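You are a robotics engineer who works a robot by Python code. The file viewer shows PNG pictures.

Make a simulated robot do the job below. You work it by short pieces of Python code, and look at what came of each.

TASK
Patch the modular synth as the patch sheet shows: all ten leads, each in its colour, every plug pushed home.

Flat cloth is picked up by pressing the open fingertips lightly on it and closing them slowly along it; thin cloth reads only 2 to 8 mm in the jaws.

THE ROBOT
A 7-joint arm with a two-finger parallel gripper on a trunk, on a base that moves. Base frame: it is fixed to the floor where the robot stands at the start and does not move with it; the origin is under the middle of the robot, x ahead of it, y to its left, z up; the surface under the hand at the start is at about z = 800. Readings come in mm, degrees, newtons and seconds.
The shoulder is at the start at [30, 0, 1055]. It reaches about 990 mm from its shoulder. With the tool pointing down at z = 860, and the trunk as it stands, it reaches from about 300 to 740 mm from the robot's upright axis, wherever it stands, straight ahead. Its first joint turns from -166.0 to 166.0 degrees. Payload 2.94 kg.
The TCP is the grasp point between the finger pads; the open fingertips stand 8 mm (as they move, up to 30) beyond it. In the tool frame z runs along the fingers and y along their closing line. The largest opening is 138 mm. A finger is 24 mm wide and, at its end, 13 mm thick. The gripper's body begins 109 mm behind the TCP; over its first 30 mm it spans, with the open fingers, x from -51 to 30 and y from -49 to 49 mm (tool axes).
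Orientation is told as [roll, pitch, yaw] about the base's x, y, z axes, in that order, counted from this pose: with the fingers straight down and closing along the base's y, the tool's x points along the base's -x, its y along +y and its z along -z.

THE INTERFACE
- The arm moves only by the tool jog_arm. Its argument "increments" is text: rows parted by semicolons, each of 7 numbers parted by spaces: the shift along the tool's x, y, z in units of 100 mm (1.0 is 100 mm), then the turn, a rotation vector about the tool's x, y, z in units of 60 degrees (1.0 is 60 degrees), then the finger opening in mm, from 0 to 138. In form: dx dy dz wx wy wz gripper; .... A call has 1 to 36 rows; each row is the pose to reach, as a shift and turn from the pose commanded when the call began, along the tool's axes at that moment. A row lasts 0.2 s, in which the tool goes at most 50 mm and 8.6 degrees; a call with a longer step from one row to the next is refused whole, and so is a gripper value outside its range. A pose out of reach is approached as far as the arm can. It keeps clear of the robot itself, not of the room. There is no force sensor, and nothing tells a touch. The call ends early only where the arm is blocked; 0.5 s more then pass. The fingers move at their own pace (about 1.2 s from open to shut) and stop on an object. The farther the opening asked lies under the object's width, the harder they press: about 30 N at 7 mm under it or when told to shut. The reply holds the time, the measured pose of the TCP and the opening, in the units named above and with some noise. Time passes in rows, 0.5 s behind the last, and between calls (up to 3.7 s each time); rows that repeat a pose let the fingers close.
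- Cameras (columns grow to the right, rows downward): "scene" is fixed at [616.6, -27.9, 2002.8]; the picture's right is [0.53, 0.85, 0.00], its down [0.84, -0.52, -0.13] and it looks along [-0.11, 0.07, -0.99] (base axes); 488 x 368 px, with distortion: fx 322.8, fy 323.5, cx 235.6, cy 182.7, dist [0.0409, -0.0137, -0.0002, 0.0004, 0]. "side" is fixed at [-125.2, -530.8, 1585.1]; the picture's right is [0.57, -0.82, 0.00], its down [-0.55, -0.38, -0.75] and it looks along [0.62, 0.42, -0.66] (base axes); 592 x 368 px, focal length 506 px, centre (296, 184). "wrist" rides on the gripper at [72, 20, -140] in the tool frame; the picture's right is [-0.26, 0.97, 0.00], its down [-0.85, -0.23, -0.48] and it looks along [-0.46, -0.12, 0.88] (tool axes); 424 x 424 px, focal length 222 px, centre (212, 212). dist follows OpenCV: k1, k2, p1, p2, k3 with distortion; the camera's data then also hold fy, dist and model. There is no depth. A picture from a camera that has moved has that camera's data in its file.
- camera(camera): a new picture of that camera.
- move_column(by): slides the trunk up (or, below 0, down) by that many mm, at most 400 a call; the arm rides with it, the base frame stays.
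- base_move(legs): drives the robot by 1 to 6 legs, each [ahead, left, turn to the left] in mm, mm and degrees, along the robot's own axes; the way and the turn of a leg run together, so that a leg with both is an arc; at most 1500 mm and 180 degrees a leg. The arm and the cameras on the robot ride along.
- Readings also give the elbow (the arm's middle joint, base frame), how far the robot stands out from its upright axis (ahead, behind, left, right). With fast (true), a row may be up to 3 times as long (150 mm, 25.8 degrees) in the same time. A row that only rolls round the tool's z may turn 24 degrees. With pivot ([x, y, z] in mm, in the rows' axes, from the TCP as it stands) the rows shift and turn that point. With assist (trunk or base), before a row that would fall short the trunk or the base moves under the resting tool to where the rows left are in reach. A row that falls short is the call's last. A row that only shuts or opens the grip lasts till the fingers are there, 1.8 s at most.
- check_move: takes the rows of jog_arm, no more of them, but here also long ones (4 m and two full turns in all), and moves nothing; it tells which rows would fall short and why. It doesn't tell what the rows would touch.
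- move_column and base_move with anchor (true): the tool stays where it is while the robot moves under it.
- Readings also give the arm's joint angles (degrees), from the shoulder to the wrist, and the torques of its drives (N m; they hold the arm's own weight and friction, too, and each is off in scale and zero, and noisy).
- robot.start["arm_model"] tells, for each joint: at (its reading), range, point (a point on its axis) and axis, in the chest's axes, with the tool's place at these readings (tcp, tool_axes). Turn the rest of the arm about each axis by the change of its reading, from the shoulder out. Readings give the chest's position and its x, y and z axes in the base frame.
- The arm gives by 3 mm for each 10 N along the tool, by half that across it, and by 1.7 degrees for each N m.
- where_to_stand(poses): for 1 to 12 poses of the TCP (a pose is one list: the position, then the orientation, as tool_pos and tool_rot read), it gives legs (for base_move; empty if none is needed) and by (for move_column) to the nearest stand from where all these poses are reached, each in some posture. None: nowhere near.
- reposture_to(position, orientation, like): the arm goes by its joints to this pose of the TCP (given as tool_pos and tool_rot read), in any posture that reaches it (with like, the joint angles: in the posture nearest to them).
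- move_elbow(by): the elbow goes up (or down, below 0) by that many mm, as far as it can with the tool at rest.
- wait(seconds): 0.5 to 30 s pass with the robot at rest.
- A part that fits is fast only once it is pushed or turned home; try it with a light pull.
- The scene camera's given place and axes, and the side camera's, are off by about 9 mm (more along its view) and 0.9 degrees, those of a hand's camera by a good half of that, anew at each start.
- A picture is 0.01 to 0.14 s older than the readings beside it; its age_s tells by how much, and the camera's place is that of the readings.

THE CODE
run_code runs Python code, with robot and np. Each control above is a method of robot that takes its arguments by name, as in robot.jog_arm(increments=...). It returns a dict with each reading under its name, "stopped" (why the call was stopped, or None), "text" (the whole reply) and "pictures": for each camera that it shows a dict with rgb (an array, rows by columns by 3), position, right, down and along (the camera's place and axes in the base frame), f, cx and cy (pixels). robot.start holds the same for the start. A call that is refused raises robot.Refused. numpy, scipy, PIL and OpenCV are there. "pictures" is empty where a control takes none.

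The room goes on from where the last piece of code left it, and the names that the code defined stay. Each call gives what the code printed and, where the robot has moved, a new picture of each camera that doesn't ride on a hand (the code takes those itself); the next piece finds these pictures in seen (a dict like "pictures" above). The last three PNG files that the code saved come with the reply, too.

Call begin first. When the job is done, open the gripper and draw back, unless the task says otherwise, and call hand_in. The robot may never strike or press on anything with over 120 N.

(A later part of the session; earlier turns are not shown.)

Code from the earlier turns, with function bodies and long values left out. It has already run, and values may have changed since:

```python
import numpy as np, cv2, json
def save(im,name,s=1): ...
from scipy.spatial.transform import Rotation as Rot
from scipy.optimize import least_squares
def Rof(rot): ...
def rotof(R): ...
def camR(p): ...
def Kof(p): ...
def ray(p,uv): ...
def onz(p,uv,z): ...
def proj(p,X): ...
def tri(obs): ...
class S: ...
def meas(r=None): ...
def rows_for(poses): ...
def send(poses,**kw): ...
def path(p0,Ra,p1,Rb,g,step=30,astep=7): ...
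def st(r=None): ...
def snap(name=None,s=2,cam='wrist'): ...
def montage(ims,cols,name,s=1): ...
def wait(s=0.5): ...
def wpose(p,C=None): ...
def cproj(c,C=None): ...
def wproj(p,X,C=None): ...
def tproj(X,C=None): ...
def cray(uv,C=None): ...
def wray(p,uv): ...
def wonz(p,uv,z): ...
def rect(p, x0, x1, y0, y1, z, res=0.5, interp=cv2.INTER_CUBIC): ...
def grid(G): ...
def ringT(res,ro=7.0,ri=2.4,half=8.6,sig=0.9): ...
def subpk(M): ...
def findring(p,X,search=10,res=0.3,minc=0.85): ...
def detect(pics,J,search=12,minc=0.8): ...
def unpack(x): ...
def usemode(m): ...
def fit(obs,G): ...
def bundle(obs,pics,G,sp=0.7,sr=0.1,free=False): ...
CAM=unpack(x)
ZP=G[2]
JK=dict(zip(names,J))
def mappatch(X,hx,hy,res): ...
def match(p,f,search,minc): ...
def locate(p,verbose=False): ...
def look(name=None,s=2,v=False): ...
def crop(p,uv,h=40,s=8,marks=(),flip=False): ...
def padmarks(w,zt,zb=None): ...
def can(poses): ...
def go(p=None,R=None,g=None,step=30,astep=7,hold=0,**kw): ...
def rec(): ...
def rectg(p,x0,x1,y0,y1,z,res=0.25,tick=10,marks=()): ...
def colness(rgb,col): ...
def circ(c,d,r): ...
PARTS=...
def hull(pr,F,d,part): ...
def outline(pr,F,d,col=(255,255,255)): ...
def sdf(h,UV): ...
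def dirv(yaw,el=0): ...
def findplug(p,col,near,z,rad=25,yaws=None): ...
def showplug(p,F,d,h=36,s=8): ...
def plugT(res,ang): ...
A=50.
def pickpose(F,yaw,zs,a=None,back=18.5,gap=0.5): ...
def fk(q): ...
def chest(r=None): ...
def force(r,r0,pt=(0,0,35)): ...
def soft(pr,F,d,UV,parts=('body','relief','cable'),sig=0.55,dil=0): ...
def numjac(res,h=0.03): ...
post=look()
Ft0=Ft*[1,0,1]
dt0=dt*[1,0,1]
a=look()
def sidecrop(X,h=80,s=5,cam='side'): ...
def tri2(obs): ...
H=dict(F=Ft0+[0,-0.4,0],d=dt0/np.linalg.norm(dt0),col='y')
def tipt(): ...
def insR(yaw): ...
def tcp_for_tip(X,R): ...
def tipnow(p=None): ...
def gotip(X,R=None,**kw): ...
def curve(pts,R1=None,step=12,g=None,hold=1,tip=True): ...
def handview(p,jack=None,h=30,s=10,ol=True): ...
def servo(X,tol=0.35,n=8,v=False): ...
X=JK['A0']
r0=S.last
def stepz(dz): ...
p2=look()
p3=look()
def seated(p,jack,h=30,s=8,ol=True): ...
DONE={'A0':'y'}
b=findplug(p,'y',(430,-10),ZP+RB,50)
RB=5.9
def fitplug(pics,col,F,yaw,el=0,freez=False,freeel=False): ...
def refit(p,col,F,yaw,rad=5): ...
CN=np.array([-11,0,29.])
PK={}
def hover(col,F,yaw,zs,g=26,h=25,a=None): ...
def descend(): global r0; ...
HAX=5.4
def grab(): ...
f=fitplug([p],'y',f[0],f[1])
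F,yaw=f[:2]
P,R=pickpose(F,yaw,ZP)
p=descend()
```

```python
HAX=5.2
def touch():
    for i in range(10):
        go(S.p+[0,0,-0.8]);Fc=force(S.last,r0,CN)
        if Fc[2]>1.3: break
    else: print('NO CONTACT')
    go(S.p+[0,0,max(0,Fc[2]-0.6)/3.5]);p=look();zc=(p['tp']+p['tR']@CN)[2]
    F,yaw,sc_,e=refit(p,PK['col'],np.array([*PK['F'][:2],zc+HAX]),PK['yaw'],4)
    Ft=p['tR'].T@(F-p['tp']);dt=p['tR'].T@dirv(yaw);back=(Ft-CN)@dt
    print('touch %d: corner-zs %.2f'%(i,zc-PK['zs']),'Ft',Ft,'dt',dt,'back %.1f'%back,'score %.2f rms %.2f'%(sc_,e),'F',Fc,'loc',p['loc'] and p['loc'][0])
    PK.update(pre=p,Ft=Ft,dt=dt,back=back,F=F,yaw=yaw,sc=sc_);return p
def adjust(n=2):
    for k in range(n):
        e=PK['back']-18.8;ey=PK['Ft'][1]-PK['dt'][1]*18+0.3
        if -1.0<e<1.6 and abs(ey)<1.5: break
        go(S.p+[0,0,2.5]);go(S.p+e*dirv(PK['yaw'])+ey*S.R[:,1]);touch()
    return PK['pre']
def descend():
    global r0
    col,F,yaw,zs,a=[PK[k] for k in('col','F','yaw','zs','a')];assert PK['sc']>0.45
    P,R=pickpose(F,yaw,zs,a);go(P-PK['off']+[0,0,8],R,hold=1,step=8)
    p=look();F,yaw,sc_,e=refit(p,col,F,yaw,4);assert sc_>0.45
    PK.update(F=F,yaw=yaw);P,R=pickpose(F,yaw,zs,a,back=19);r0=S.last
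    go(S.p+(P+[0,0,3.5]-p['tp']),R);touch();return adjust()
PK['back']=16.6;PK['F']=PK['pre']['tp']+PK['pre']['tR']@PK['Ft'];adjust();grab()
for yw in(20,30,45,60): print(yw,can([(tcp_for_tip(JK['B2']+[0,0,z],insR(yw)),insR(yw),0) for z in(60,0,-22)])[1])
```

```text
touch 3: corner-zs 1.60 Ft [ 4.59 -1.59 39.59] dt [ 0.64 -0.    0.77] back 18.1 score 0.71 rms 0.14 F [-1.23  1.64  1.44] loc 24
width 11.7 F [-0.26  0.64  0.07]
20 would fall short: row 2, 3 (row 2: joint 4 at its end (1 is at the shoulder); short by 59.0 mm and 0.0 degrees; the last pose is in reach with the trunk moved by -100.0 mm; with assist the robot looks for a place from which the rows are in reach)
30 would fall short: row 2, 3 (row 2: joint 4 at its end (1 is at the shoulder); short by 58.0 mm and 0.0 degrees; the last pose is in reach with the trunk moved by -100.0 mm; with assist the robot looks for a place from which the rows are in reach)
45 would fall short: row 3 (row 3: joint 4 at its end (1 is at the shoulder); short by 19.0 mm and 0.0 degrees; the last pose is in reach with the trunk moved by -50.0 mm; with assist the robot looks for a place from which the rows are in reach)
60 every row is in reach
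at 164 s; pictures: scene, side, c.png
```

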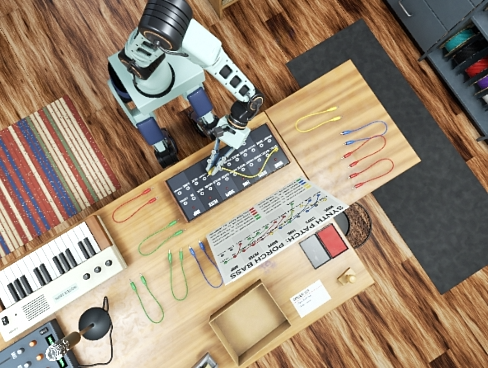

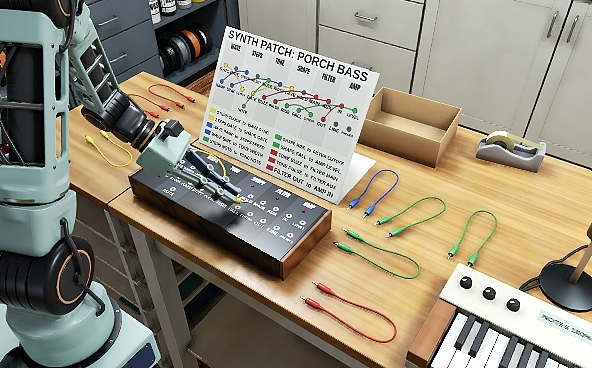

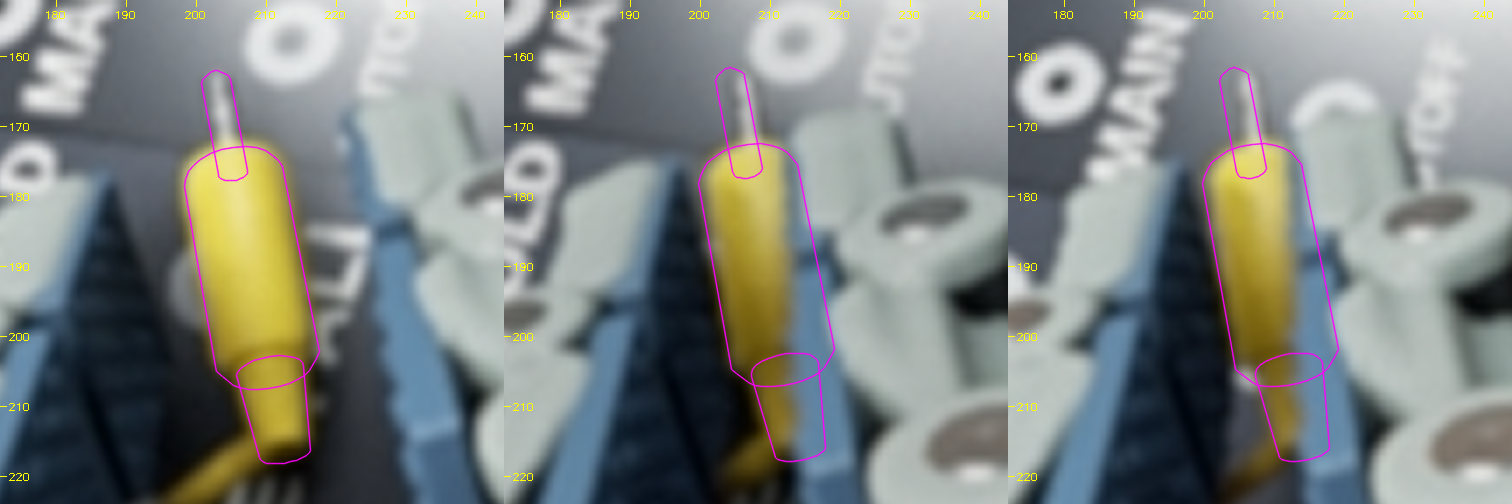

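```python
def fithand(pics,usepin=True,v=True):
    F0,d0=H.setdefault('F0',H['F'].copy()),H.setdefault('d0',H['d'].copy());back=(F0-CN)@d0;Gp=F0-(back+1)*d0
    V,U=np.mgrid[140:230,185:230];UV=np.c_[U.ravel(),V.ravel()].astype(float)
    sb=sdf(hull(tproj,F0,d0,'body'),UV);sr=sdf(hull(tproj,F0,d0,'relief'),UV);sp=sdf(hull(tproj,F0+4*d0,d0,'pin'),UV)
    kb=(np.minimum(sb-1,sr)<3.5)&(UV[:,0]<210.5)&(UV[:,1]<tproj(F0-33*d0)[1]);kp=(sp<4)&(sb>2.5)&(UV[:,0]<211)&(UV[:,1]>tproj(F0+18*d0)[1])
    UB,UP=UV[kb],UV[kp]
    cb=[colness(p['rgb'],H['col'])[UB[:,1].astype(int),UB[:,0].astype(int)] for p in pics];cp=[p['rgb'][UP[:,1].astype(int),UP[:,0].astype(int)].astype(float) for p in pics]
    def un(x):
        d=d0+[0,np.tan(np.radians(x[1])),0];d/=np.linalg.norm(d);return Gp+[0,x[2],0]+(back+1+x[0])*d,d
    def res(x):
        F,d=un(x);m=soft(tproj,F,d,UB,('body','relief'),dil=x[3]);out=[m-c for c in cb]
        if usepin:
            mp=soft(tproj,F,d,UP,('pin',),sig=0.6);B=np.c_[mp,np.ones(len(UP)),UP-UP.mean(0)]
            for c in cp:
                r_=c-B@np.linalg.lstsq(B,c,rcond=None)[0];out.append(r_.ravel()/(3*c.std(0).mean()+20))
        return np.r_[np.concatenate(out),x[0]*0.3,x[1]*0.03,x[2]*3,x[3]*2]
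    s=least_squares(res,np.zeros(4),loss='soft_l1',f_scale=0.3,jac=numjac(res),max_nfev=25)
    if v: print('hand fit: axial %.2f yaw %.2f y %.2f dil %.2f'%tuple(s.x),'tip y %.2f'%((un(s.x)[0]+14*un(s.x)[1])[1]))
    return un(s.x)
for q in (post,a): 
    Hs=dict(H);H=dict(F=Ft0+[0,-0.3,0],d=dt0/np.linalg.norm(dt0),col='y');fithand([q]);fithand([q],False);H=Hs
for q in (PK['post'],PK['up']): fithand([q]);fithand([q],False)
H['F'],H['d']=fithand([PK['post'],PK['up']])
def insR(yaw):
    t=np.degrees(np.arctan2(H['d'][0],H['d'][2]));R=Rof([0,-t,yaw]);v=R@H['d'];ax=np.cross(v,[0,0,-1.])
    return Rot.from_rotvec(ax).as_matrix()@R
curve([[420,30,930]],Rof([0,20,100]))
curve([[410,90,930]],Rof([0,-20,70]))
curve([[415,150,905],JK['B2']+[0,0,20]],insR(60));p=look(v=True);st()
fithand([p])
montage([crop(x,(208,188),36,7,outline(tproj,H['F'],H['d'],(255,0,255))) for x in(PK['post'],PK['up'],p)],3,'c.png');save(p['rgb'],'w.png',2)
```

```text
hand fit: axial -0.00 yaw 0.31 y 0.03 dil -0.08 tip y -0.08
hand fit: axial 0.04 yaw 0.28 y 0.02 dil -0.10 tip y -0.11
hand fit: axial 0.83 yaw -1.50 y 0.67 dil 0.16 tip y -0.56
hand fit: axial 1.81 yaw -4.03 y 0.07 dil -0.63 tip y -2.79
hand fit: axial -0.30 yaw 4.15 y -0.11 dil -0.02 tip y 1.97
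hand fit: axial -0.29 yaw 4.78 y -0.09 dil 0.03 tip y 2.35
hand fit: axial 0.45 yaw 1.77 y 0.08 dil -0.77 tip y 0.82
hand fit: axial 0.66 yaw 0.45 y -0.03 dil -1.04 tip y -0.06
hand fit: axial -0.01 yaw 2.63 y -0.02 dil -0.41 tip y 1.20
locate n 30 res 0.10 corr [-0.01 -1.54  0.48  0.06  0.02 -0.03]
t 170.5 pos [415.5 152.  925.5] rot [ -3.3 -39.7  62.3] w 11.7 | err [ 0.24 -0.36  0.22] [0.01 0.1  0.19] | q [11.5, 6.1, 12.8, 140.9, 76.2, 31.8, -127.0]
hand fit: axial -1.32 yaw 3.99 y 0.24 dil -2.20 tip y 2.15
at 171 s; pictures: scene, side, c.png, w.png
```

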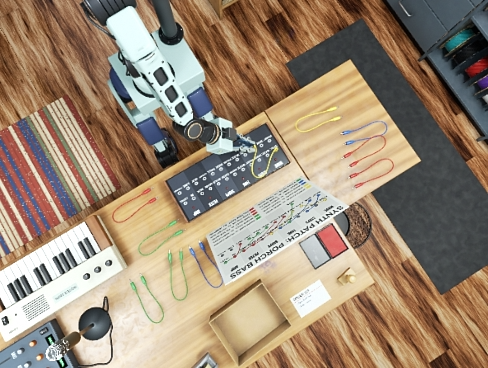

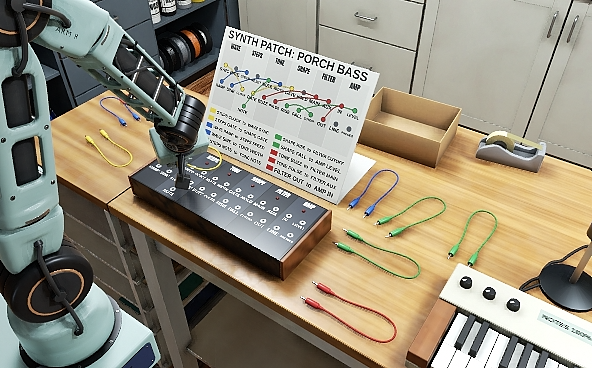

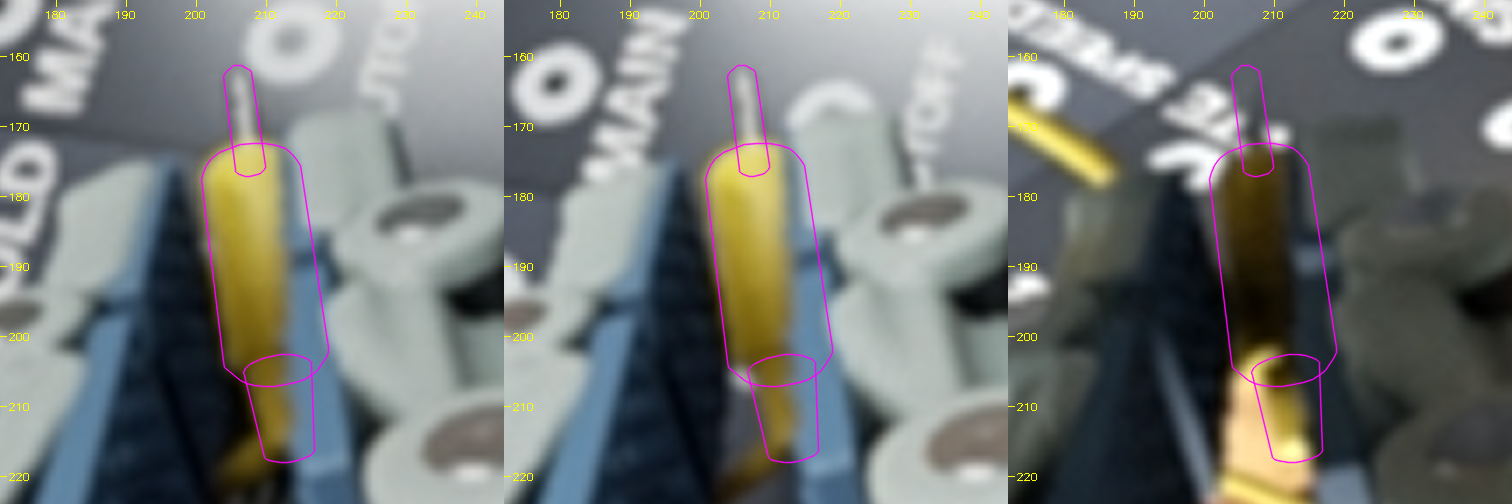

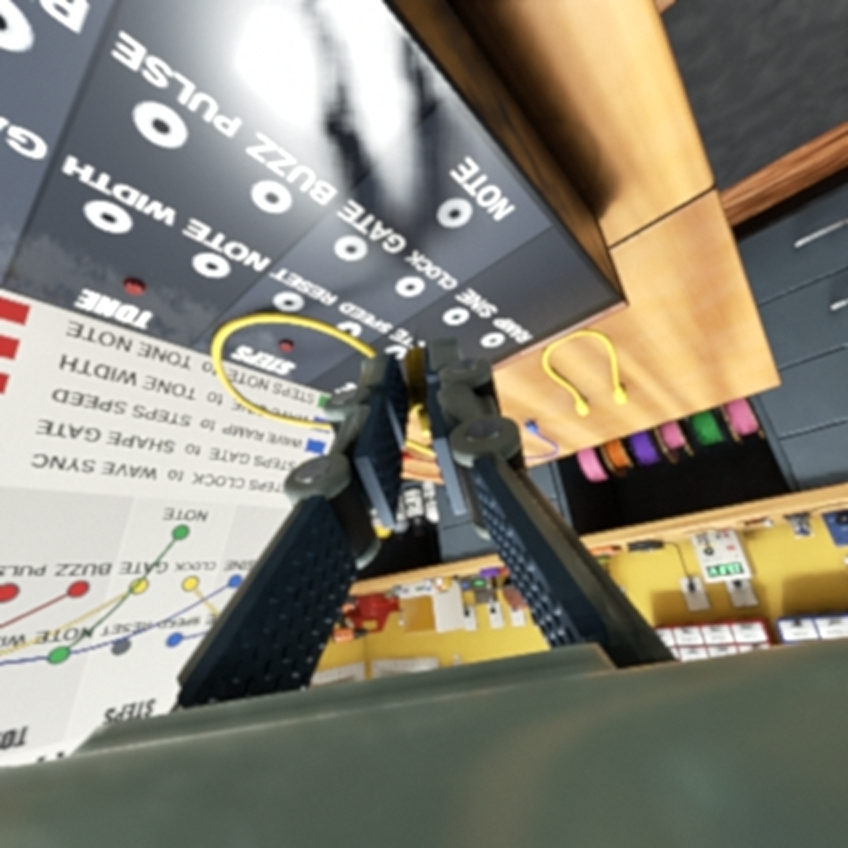

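```python
def look2():
    p=look()
    if p['loc'] is None and getattr(S,'corr',None) is not None: p['tp']=p['tpr']+S.corr
    elif p['loc'] is not None: S.corr=p['tp']-p['tpr']
    return p
def insert(jack,off=(0,0),fmax=16):
    global r0,X,SEQ
    X=JK[jack];o=np.array([*off,0.]);gotip(X+o+[0,0,6],step=8,hold=1)
    for i in range(7):
        p=look()
        if p['loc'] is None: raise RuntimeError('no locate')
        e=X+o+[0,0,2.5]-tipnow(p)
        if np.hypot(*e[:2])<0.45 and abs(e[2])<1.2: break
        if i<6: go(S.p+e*(0.9 if np.linalg.norm(e)>1.5 else 0.55))
    print('servo',i,e,'n',p['loc'][0]);r0=S.last;SEQ=[p];log=[];ok=False
    for i in range(30):
        go(S.p+[0,0,-1]);p=look2();SEQ.append(p);Fc=force(S.last,r0,tipt());t=tipnow(p)-X;log.append(np.r_[t,Fc])
        if t[2]>-2 and Fc[2]>3.5: print('MISS');break
        if t[2]>-6 and Fc[2]>8: print('JAM');break
        if np.hypot(*Fc[:2])>8: print('SIDE FORCE');break
        if Fc[2]>fmax: ok=t[2]<-13;break
    log=np.array(log);print('depth',' '.join('%.1f'%v for v in log[:,2]));print('Fz',' '.join('%.0f'%v for v in log[:,5]));print('first',log[:4,:2].ravel(),'last',log[-1],'w',S.last['width'],'OK' if ok else 'NOT HOME')
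    if not ok: go(S.p+[0,0,max(0,Fc[2])/2.8])
    return ok
def release(jack,g=19,back=30):
    Fc=force(S.last,r0,tipt());go(S.p+[0,0,(Fc[2]-1)/2.8]);go(g=g,hold=2);p=look2()
    go(S.p-S.R[:,2]*back,step=8);p2=look2();print('after release F',force(S.last,r0,tipt()))
    montage([handview(SEQ[0],jack,24,10),handview(SEQ[3],jack,24,10,False),seated(p,jack),seated(p2,jack)],4,'c.png');DONE[jack]=H['col']
    return p2
def newH():
    H.pop('F0',None);H.pop('d0',None)
if insert('B2'): p=release('B2');save(p['rgb'],'w.png',2)
else: montage([handview(q,'B2',20,10,False) for q in SEQ[:8]],4,'c.png')
```

```text
servo 6 [0.93 0.31 0.22] n 31
MISS
depth 1.2 1.2 -0.5 -0.6
Fz 0 3 2 4
first [-0.01 -0.93  0.58 -0.18 -0.38  0.14 -0.38  0.18] last [-0.38  0.18 -0.6  -0.74 -1.07  3.69] w 11.7 NOT HOME
at 176 s; pictures: scene, side, c.png
```

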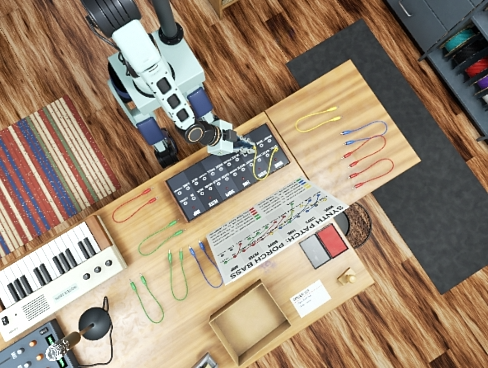

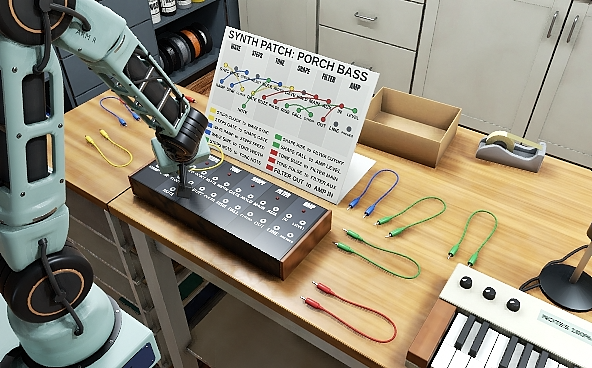

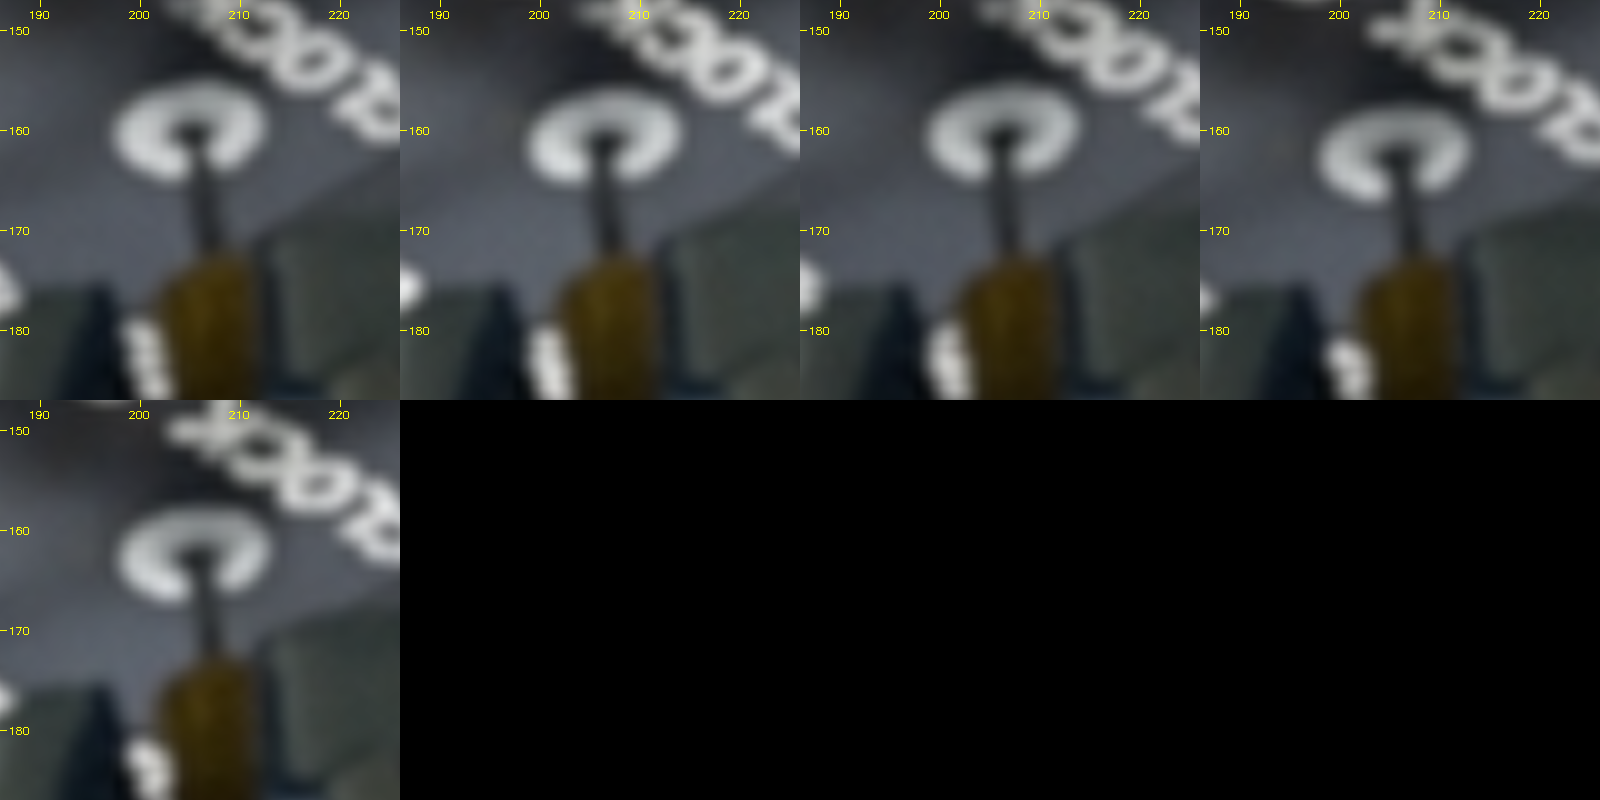

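```python
def shift_ray(dn):
    # move the plug model along the camera ray, by dn across the plug axis (+ = away from the hand)
    n=np.array([-H['d'][2],0,H['d'][0]]);r=tipt()-CAM['t'];r/=np.linalg.norm(r);H['F']=H['F']+r*dn/(r@n)*[1,0,1]
shift_ray(0.7)
def uv_of(t):
    u=S.R[:,2]*[1,1,0];u/=np.linalg.norm(u);v=np.cross([0,0,1],u);return np.array([t@u,t@v,t[2]])
def insert(jack,off=(0,0),fmax=16):
    global r0,X,SEQ
    X=JK[jack];o=np.array([*off,0.]);gotip(X+o+[0,0,6],step=8,hold=1);es=[]
    for i in range(5):
        p=look()
        if p['loc'] is None: raise RuntimeError('no locate')
        e=X+o+[0,0,2.5]-tipnow(p)
        if i>0: es.append(tipnow(p)-tipnow())
        if i>0 and np.hypot(*e[:2])<0.4 and abs(e[2])<1.2: break
        gotip(X+o+[0,0,2.5]-(np.mean(es,0) if es else tipnow(p)-tipnow()))
    p=look();print('servo',i,uv_of(tipnow(p)-X),'n',p['loc'][0]);r0=S.last;SEQ=[p];log=[];ok=False;searched=False
    def rd():
        p=look2();SEQ.append(p);Fc=force(S.last,r0,tipt());t=tipnow(p)-X;log.append(np.r_[uv_of(t),Fc,tipnow(p)[2]-tipnow()[2]]);return t,Fc
    lag0=np.mean(es,0)[2]
    for i in range(32):
        go(S.p+[0,0,-1]);t,Fc=rd();lag=log[-1][6]-lag0
        if t[2]>-1.8 and (lag>1.5 or (Fc[2]>3 and lag>0.7)):
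            if searched or t[2]>1.5: print('MISS');break
            searched=True;c=S.p.copy();print('rim at',uv_of(t),'F',Fc);found=False
            for rad,n in((0.9,6),(1.7,10),(2.5,14)):
                for k in range(n):
                    an=2*np.pi*k/n;go(c+[rad*np.cos(an),rad*np.sin(an),-0.5]);t2,Fc=rd()
                    if t2[2]<t[2]-1.0: found=True;break
                if found: break
            print('search',found,rad,k,uv_of(t2),Fc)
            if not found: go(c);break
            continue
        if t[2]>-6 and Fc[2]>8: print('JAM');break
        if np.hypot(*Fc[:2])>9: print('SIDE FORCE');break
        if -8<t[2]<-2.5:
            d=(tipnow(p:=SEQ[-1])-tipnow()-np.mean(es,0))*[1,1,0]
            if np.linalg.norm(d)>0.8: go(S.p+0.6*d)
        if Fc[2]>fmax and lag>4.5 and abs(log[-1][2]-log[-2][2])<0.3: ok=t[2]<-13;break
        if Fc[2]>fmax+8: break
    log=np.array(log);print('depth',' '.join('%.1f'%v for v in log[:,2]));print('Fz',' '.join('%.0f'%v for v in log[:,5]));print('first',log[:4,:2].ravel(),'last',log[-1],'w',S.last['width'],'OK' if ok else 'NOT HOME')
    if not ok: go(S.p+[0,0,max(0,log[-1][6]-lag0)])
    return ok
if insert('B2'): p=release('B2');save(p['rgb'],'w.png',2)
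else: montage([handview(q,'B2',20,10,False) for q in SEQ[:8]],4,'c.png')
```

```text
servo 2 [ 0.4  -0.01  2.95] n 31
depth 2.0 0.9 -0.0 -1.1 -1.9 -2.7 -3.7 -4.1 -5.9 -6.4 -7.1 -7.4 -7.7 -7.8 -8.2 -8.4 -9.0 -9.1
Fz -2 -3 -1 -2 1 1 4 4 3 1 2 3 5 7 11 14 15 17
first [ 0.61 -0.03  0.6  -1.05  0.48 -0.02  0.52  0.03] last [ 2.63  0.14 -9.08 -3.27 -1.74 17.07  6.27] w 11.7 NOT HOME
at 186 s; pictures: scene, side, c.png
```

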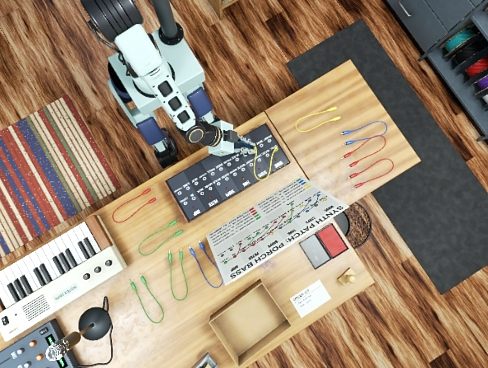

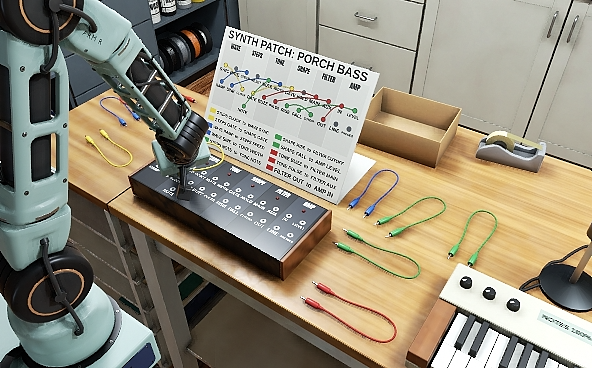

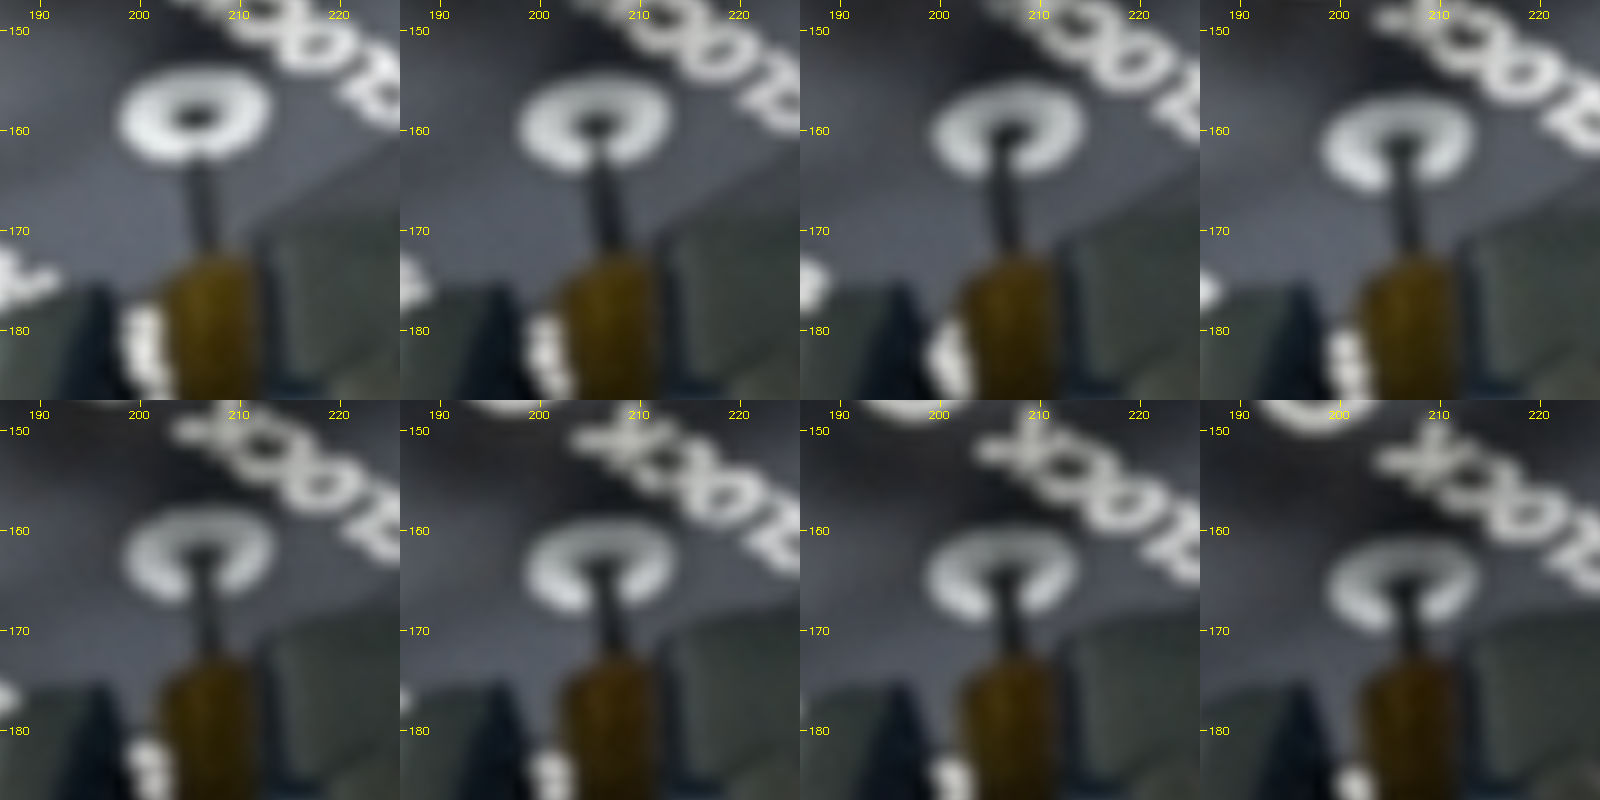

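```python
for q in SEQ: print(uv_of(tipnow(q)-X),'cmd',uv_of(q['cp']+q['cR']@tipt()-X),q['loc'] and q['loc'][0],Rot.from_matrix(q['tR']@q['cR'].T).as_rotvec(degrees=True))
p=look();print(uv_of(tipnow(p)-X),uv_of(tipnow()-X),force(S.last,r0,tipt()));st()
def gam(im): return (255*(im/255.)**0.6).astype(np.uint8)
montage([gam(crop(q,(208,188),36,6,outline(tproj,H['F'],H['d'],(255,0,255)))) for q in (SEQ[0],SEQ[9],SEQ[14],p)]+[gam(crop(q,(208,188),36,6)) for q in (SEQ[0],SEQ[9],SEQ[14],p)],4,'c.png')
```

```text
[ 0.4  -0.01  2.95] cmd [2.9  1.04 2.65] 31 [0.01 0.2  0.17]
[ 0.61 -0.03  1.98] cmd [2.9  1.04 1.65] 31 [0.02 0.16 0.22]
[ 0.6  -1.05  0.86] cmd [2.9  1.04 0.65] 31 [0.04 0.18 0.22]
[ 0.48 -0.02 -0.  ] cmd [ 2.9   1.04 -0.35] 30 [0.   0.18 0.21]
[ 0.52  0.03 -1.08] cmd [ 2.9   1.04 -1.35] 30 [0.02 0.16 0.23]
[ 0.03  0.16 -1.9 ] cmd [ 2.9   1.04 -2.35] 30 [0.08 0.29 0.3 ]
[ 0.08  0.15 -2.72] cmd [ 2.9   1.04 -3.35] 31 [0.07 0.43 0.32]
[ 0.1   0.14 -3.73] cmd [ 2.9   1.04 -4.35] 30 [0.18 0.35 0.33]
[ 0.1   0.13 -4.1 ] cmd [ 2.9   1.04 -5.35] 30 [0.08 0.36 0.31]
[ 0.17  0.12 -5.86] cmd [ 2.9   1.04 -6.35] 30 [0.14 0.42 0.26]
[ 0.13  0.18 -6.44] cmd [ 2.9   1.04 -7.35] 30 [0.03 0.3  0.2 ]
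[ 0.93  0.16 -7.07] cmd [ 2.9   1.04 -8.35] 30 [0.04 0.39 0.3 ]
[ 0.99  0.17 -7.41] cmd [ 2.9   1.04 -9.35] 30 [0.14 0.19 0.25]
[ 1.51  0.16 -7.67] cmd [  3.38   1.14 -10.35] 30 [0.14 0.27 0.29]
[ 1.77  0.14 -7.83] cmd [  3.88   1.18 -11.35] 30 [0.29 0.17 0.34]
[ 2.43  0.17 -8.17] cmd [  3.88   1.18 -12.35] 30 [0.36 0.07 0.23]
[ 2.58  0.15 -8.44] cmd [  3.88   1.18 -13.35] 30 [ 0.48 -0.07  0.38]
[ 2.63  0.14 -8.98] cmd [  3.88   1.18 -14.35] 29 [ 0.57 -0.18  0.23]
[ 2.63  0.14 -9.08] cmd [  3.88   1.18 -15.35] 29 [ 0.58 -0.19  0.23]
[ 2.41  0.2  -9.21] [ 3.88  1.18 -9.16] [ 0.19 -0.01 -1.66]
t 186.4 pos [416.4 155.1 896.9] rot [ -3.1 -39.7  62.1] w 11.7 | err [ 0.37 -0.56  0.28] [0.08 0.23 0.12] | q [11.3, 11.3, 13.5, 141.8, 85.6, 29.5, -138.0]
at 186 s; pictures: c.png
```

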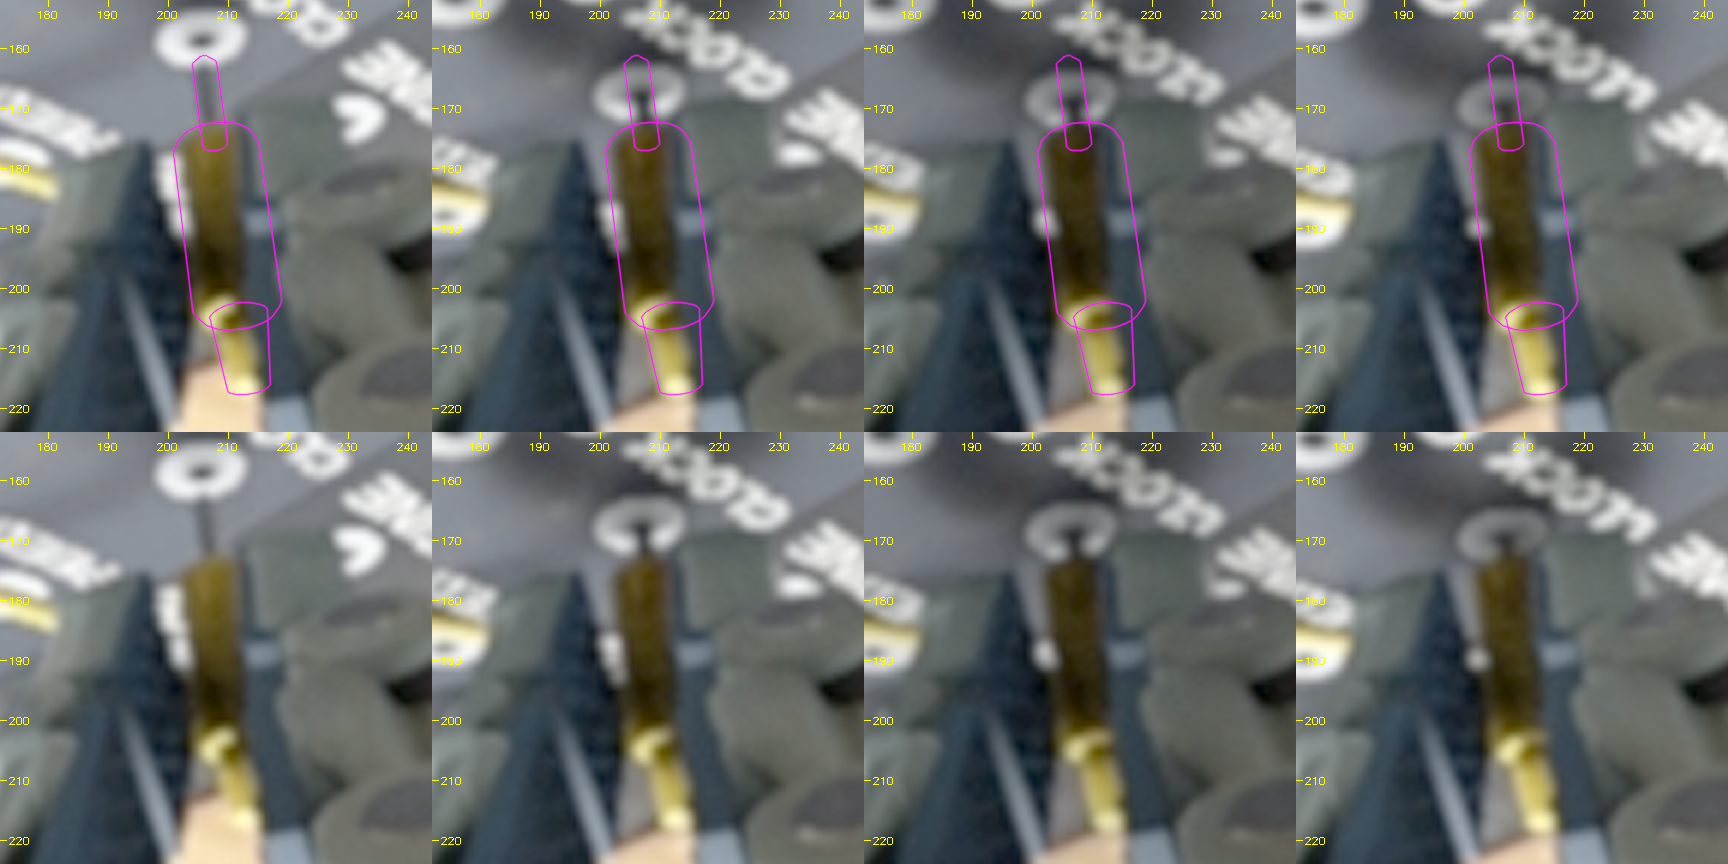

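```python
def push(tgt=(0,0),fmax=16,lag0=0.3,gain=0.6):
    log=[];ok=False;u=S.R[:,2]*[1,1,0];u/=np.linalg.norm(u);v=np.cross([0,0,1],u);p=look2();t=uv_of(tipnow(p)-X)
    for i in range(30):
        e=np.array(tgt)-t[:2];e=np.clip(e,-1,1)*(np.abs(e)>0.35)*gain
        go(S.p+e[0]*u+e[1]*v+[0,0,-1]);p=look2();SEQ.append(p);Fc=force(S.last,r0,tipt());t=uv_of(tipnow(p)-X);lag=tipnow(p)[2]-tipnow()[2]-lag0
        log.append(np.r_[t,uv_of(Fc),lag])
        if np.hypot(*Fc[:2])>10: print('SIDE FORCE');break
        if len(log)>2 and Fc[2]>fmax and lag>4.5 and abs(log[-1][2]-log[-3][2])<0.35: ok=t[2]<-13;break
        if Fc[2]>fmax+7: break
    log=np.array(log)
    for nm,k,f in(('u',0,'%.1f'),('v',1,'%.1f'),('depth',2,'%.1f'),('Fu',3,'%.0f'),('Fz',5,'%.0f')): print(nm,' '.join(f%x for x in log[:,k]))
    print('last',log[-1],'w',S.last['width'],'OK' if ok else 'NOT HOME')
    if not ok: go(S.p+[0,0,max(0,log[-1][6])])
    return ok
u=S.R[:,2]*[1,1,0];u/=np.linalg.norm(u)
for i in range(5):
    p=look();t=uv_of(tipnow(p)-X);print(t,uv_of(force(S.last,r0,tipt())))
    if t[0]<0.4: break
    go(S.p-u*min(1,t[0]))
ok=push((0,0.1))
montage([gam(crop(q,(208,188),36,6)) for q in (SEQ[0],p,SEQ[-4],SEQ[-1])],4,'c.png')
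```

```text
[ 2.41  0.2  -9.21] [ 0.09 -0.17 -1.66]
[ 2.39  0.2  -9.2 ] [ 0.81  1.15 -2.33]
[ 2.03  0.13 -9.13] [ 0.96  2.18 -0.5 ]
[ 1.89  0.11 -9.12] [ 3.35  0.77 -1.89]
[ 0.47  0.17 -8.92] [ 3.73  0.72 -1.39]
u 0.4 0.4 0.5 -0.4 -0.4 -0.5 -0.5 -0.5 -0.5 -0.5 -0.4 -0.4
v 0.2 0.2 0.1 0.1 0.1 0.1 0.1 0.1 0.0 0.0 0.1 0.1
depth -8.9 -8.9 -9.0 -9.1 -10.0 -12.1 -13.0 -13.2 -14.0 -14.0 -14.0 -14.0
Fu 4 4 4 4 3 2 4 4 2 0 1 -2
Fz 1 4 7 8 11 10 9 8 10 13 15 19
last [ -0.36   0.05 -14.01  -1.88   3.59  19.24   6.85] w 11.7 OK
at 193 s; pictures: scene, side, c.png
```

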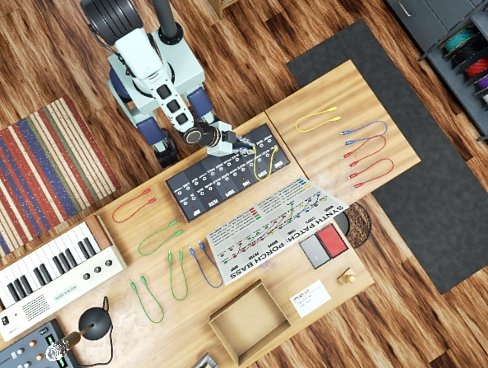

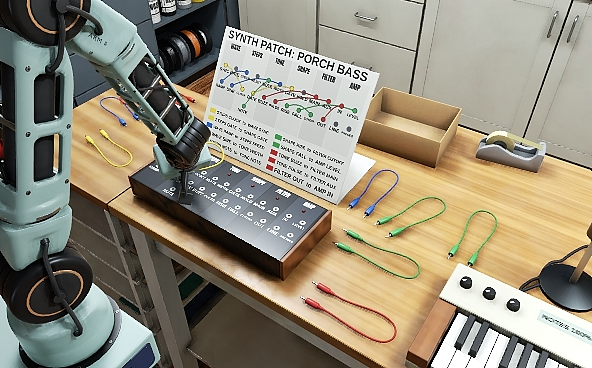

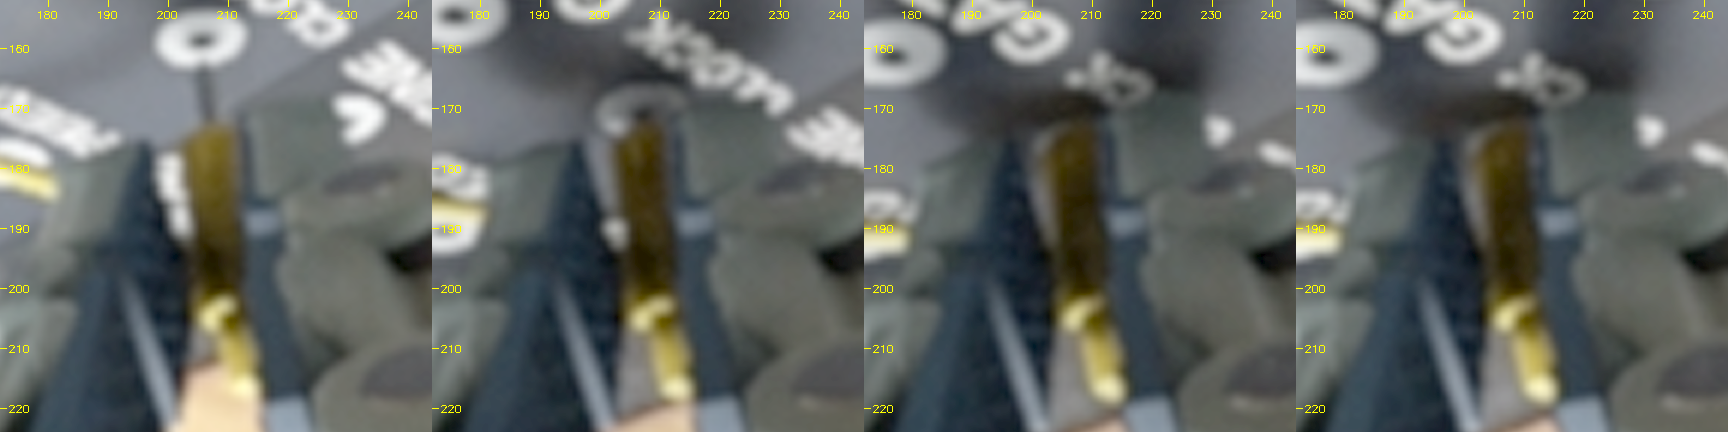

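```python
p=release('B2')
go(S.p-S.R[:,2]*30+[0,0,50],g=60,step=15)
go([440,130,1000],[0,15,0],g=138,hold=2);p=look(v=True)
save(rectg(p,330,580,-100,320,ZP+4,0.35,20),'m.png');save(sidecrop([450,170,880],60,7),'s.png')
```

```text
after release F [-0.58 -0.55  1.27]
locate n 56 res 0.08 corr [ 0.11  0.65  0.04  0.02  0.02 -0.01]
at 202 s; pictures: scene, side, c.png, m.png, s.png
```

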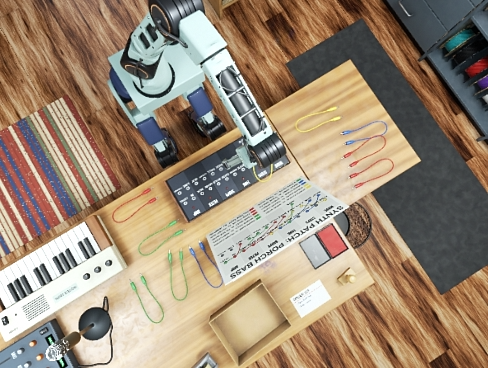

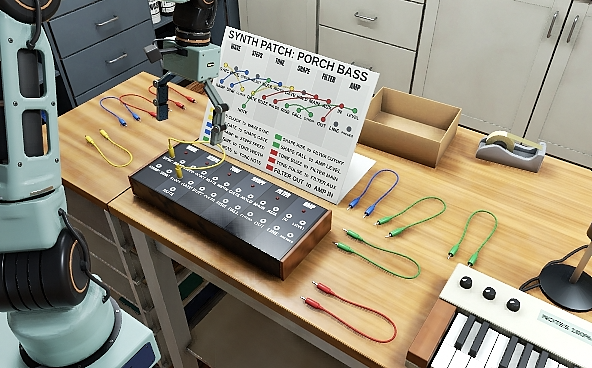

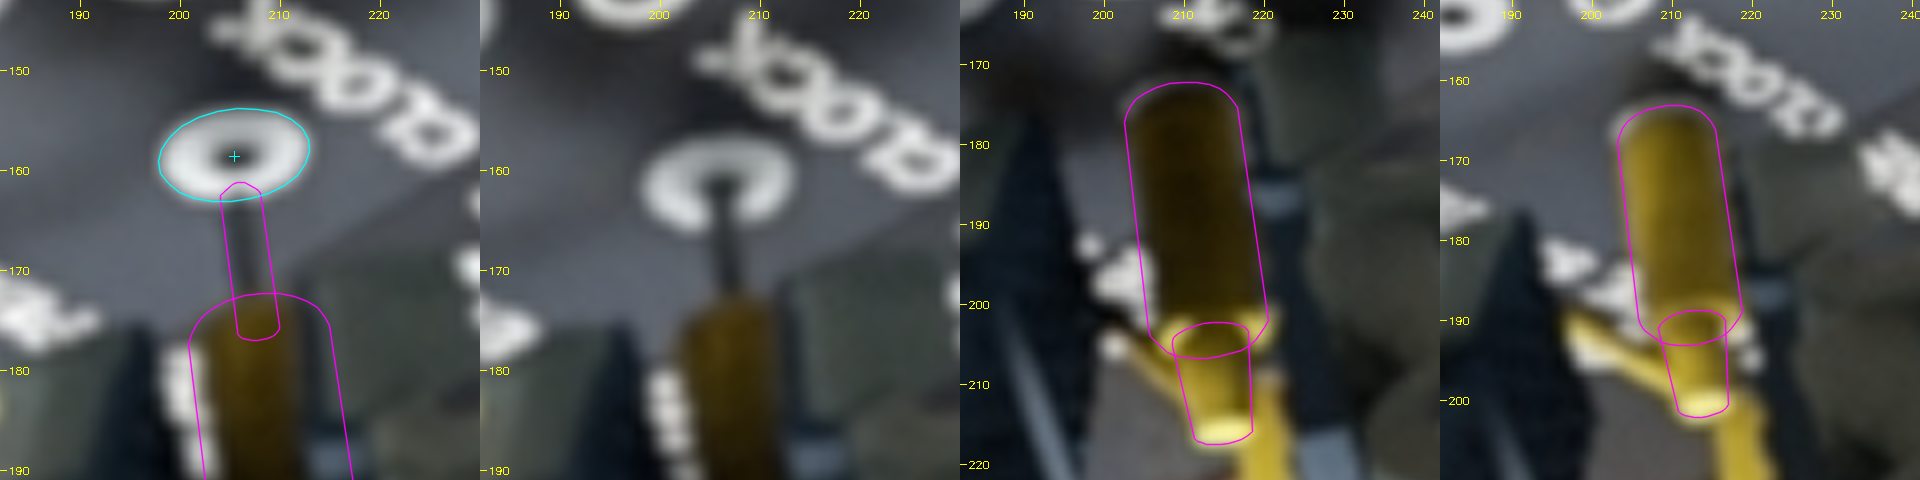

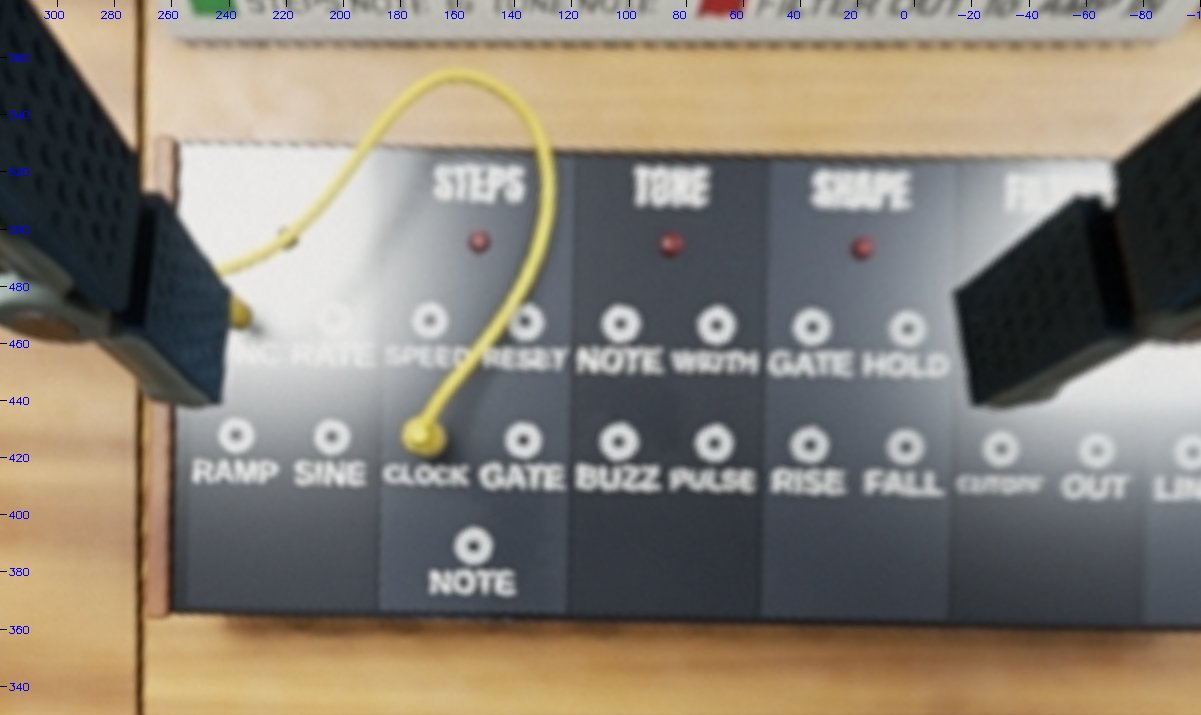

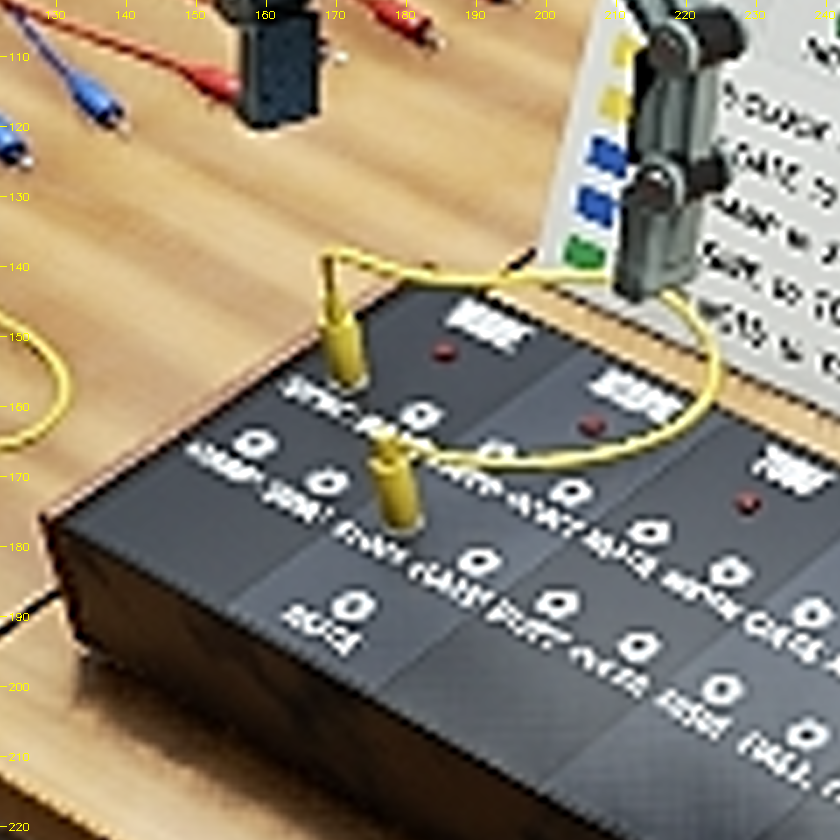

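```python
def pl(P,R): return [float(v) for v in [*P,*rotof(R)]]
Hn=dict(F=np.array([4.9,-0.3,40.2]),d=np.array([0.643,0,0.766]),col='b');H=dict(Hn)
ps=[pl(*pickpose([546,496,806],-90,800)),pl(tcp_for_tip(JK['B0'],insR(-90)),insR(-90))]
print(robot.where_to_stand(poses=ps)['text'])
print(robot.where_to_stand(poses=[pl(*pickpose([696,430,806],-90,800))])['text'])
print(robot.where_to_stand(poses=[pl(*pickpose([441,528,806],90,800))])['text'])
print(robot.where_to_stand(poses=[pl(tcp_for_tip(JK['A2'],insR(165)),insR(165))])['text'])
def resync():
    wait(0.5);S.p,S.R=meas()
def base(legs):
    r=robot.base_move(legs=legs);S.last=r;print(r['stopped'],r['robot x, y, heading'],r['tool_pos'],r['tool_rot'],r['chest position']);resync();S.corr=None
go([440,0,1080],[0,0,0],g=138)
base([[0,330,0]])
p=look(v=True);save(p['rgb'][::-1,::-1],'w.png',2)
```

```text
legs: [[0.0, 525.0, 0.0]]
by: 0.0
legs: [[300.0, 1050.0, 0.0]]
by: 0.0
legs: []
by: 0.0
legs: [[0.0, 75.0, 0.0]]
by: 0.0
None [2.3, 329.4, 0.5] [440.1, 332.0, 1079.5] [-0.2, 0.0, 0.3] [-1.2, 333.8, 1054.7]
locate n 26 res 0.08 corr [-0.96 -0.67 -0.23  0.01  0.04 -0.12]
at 207 s; pictures: scene, side, w.png
```

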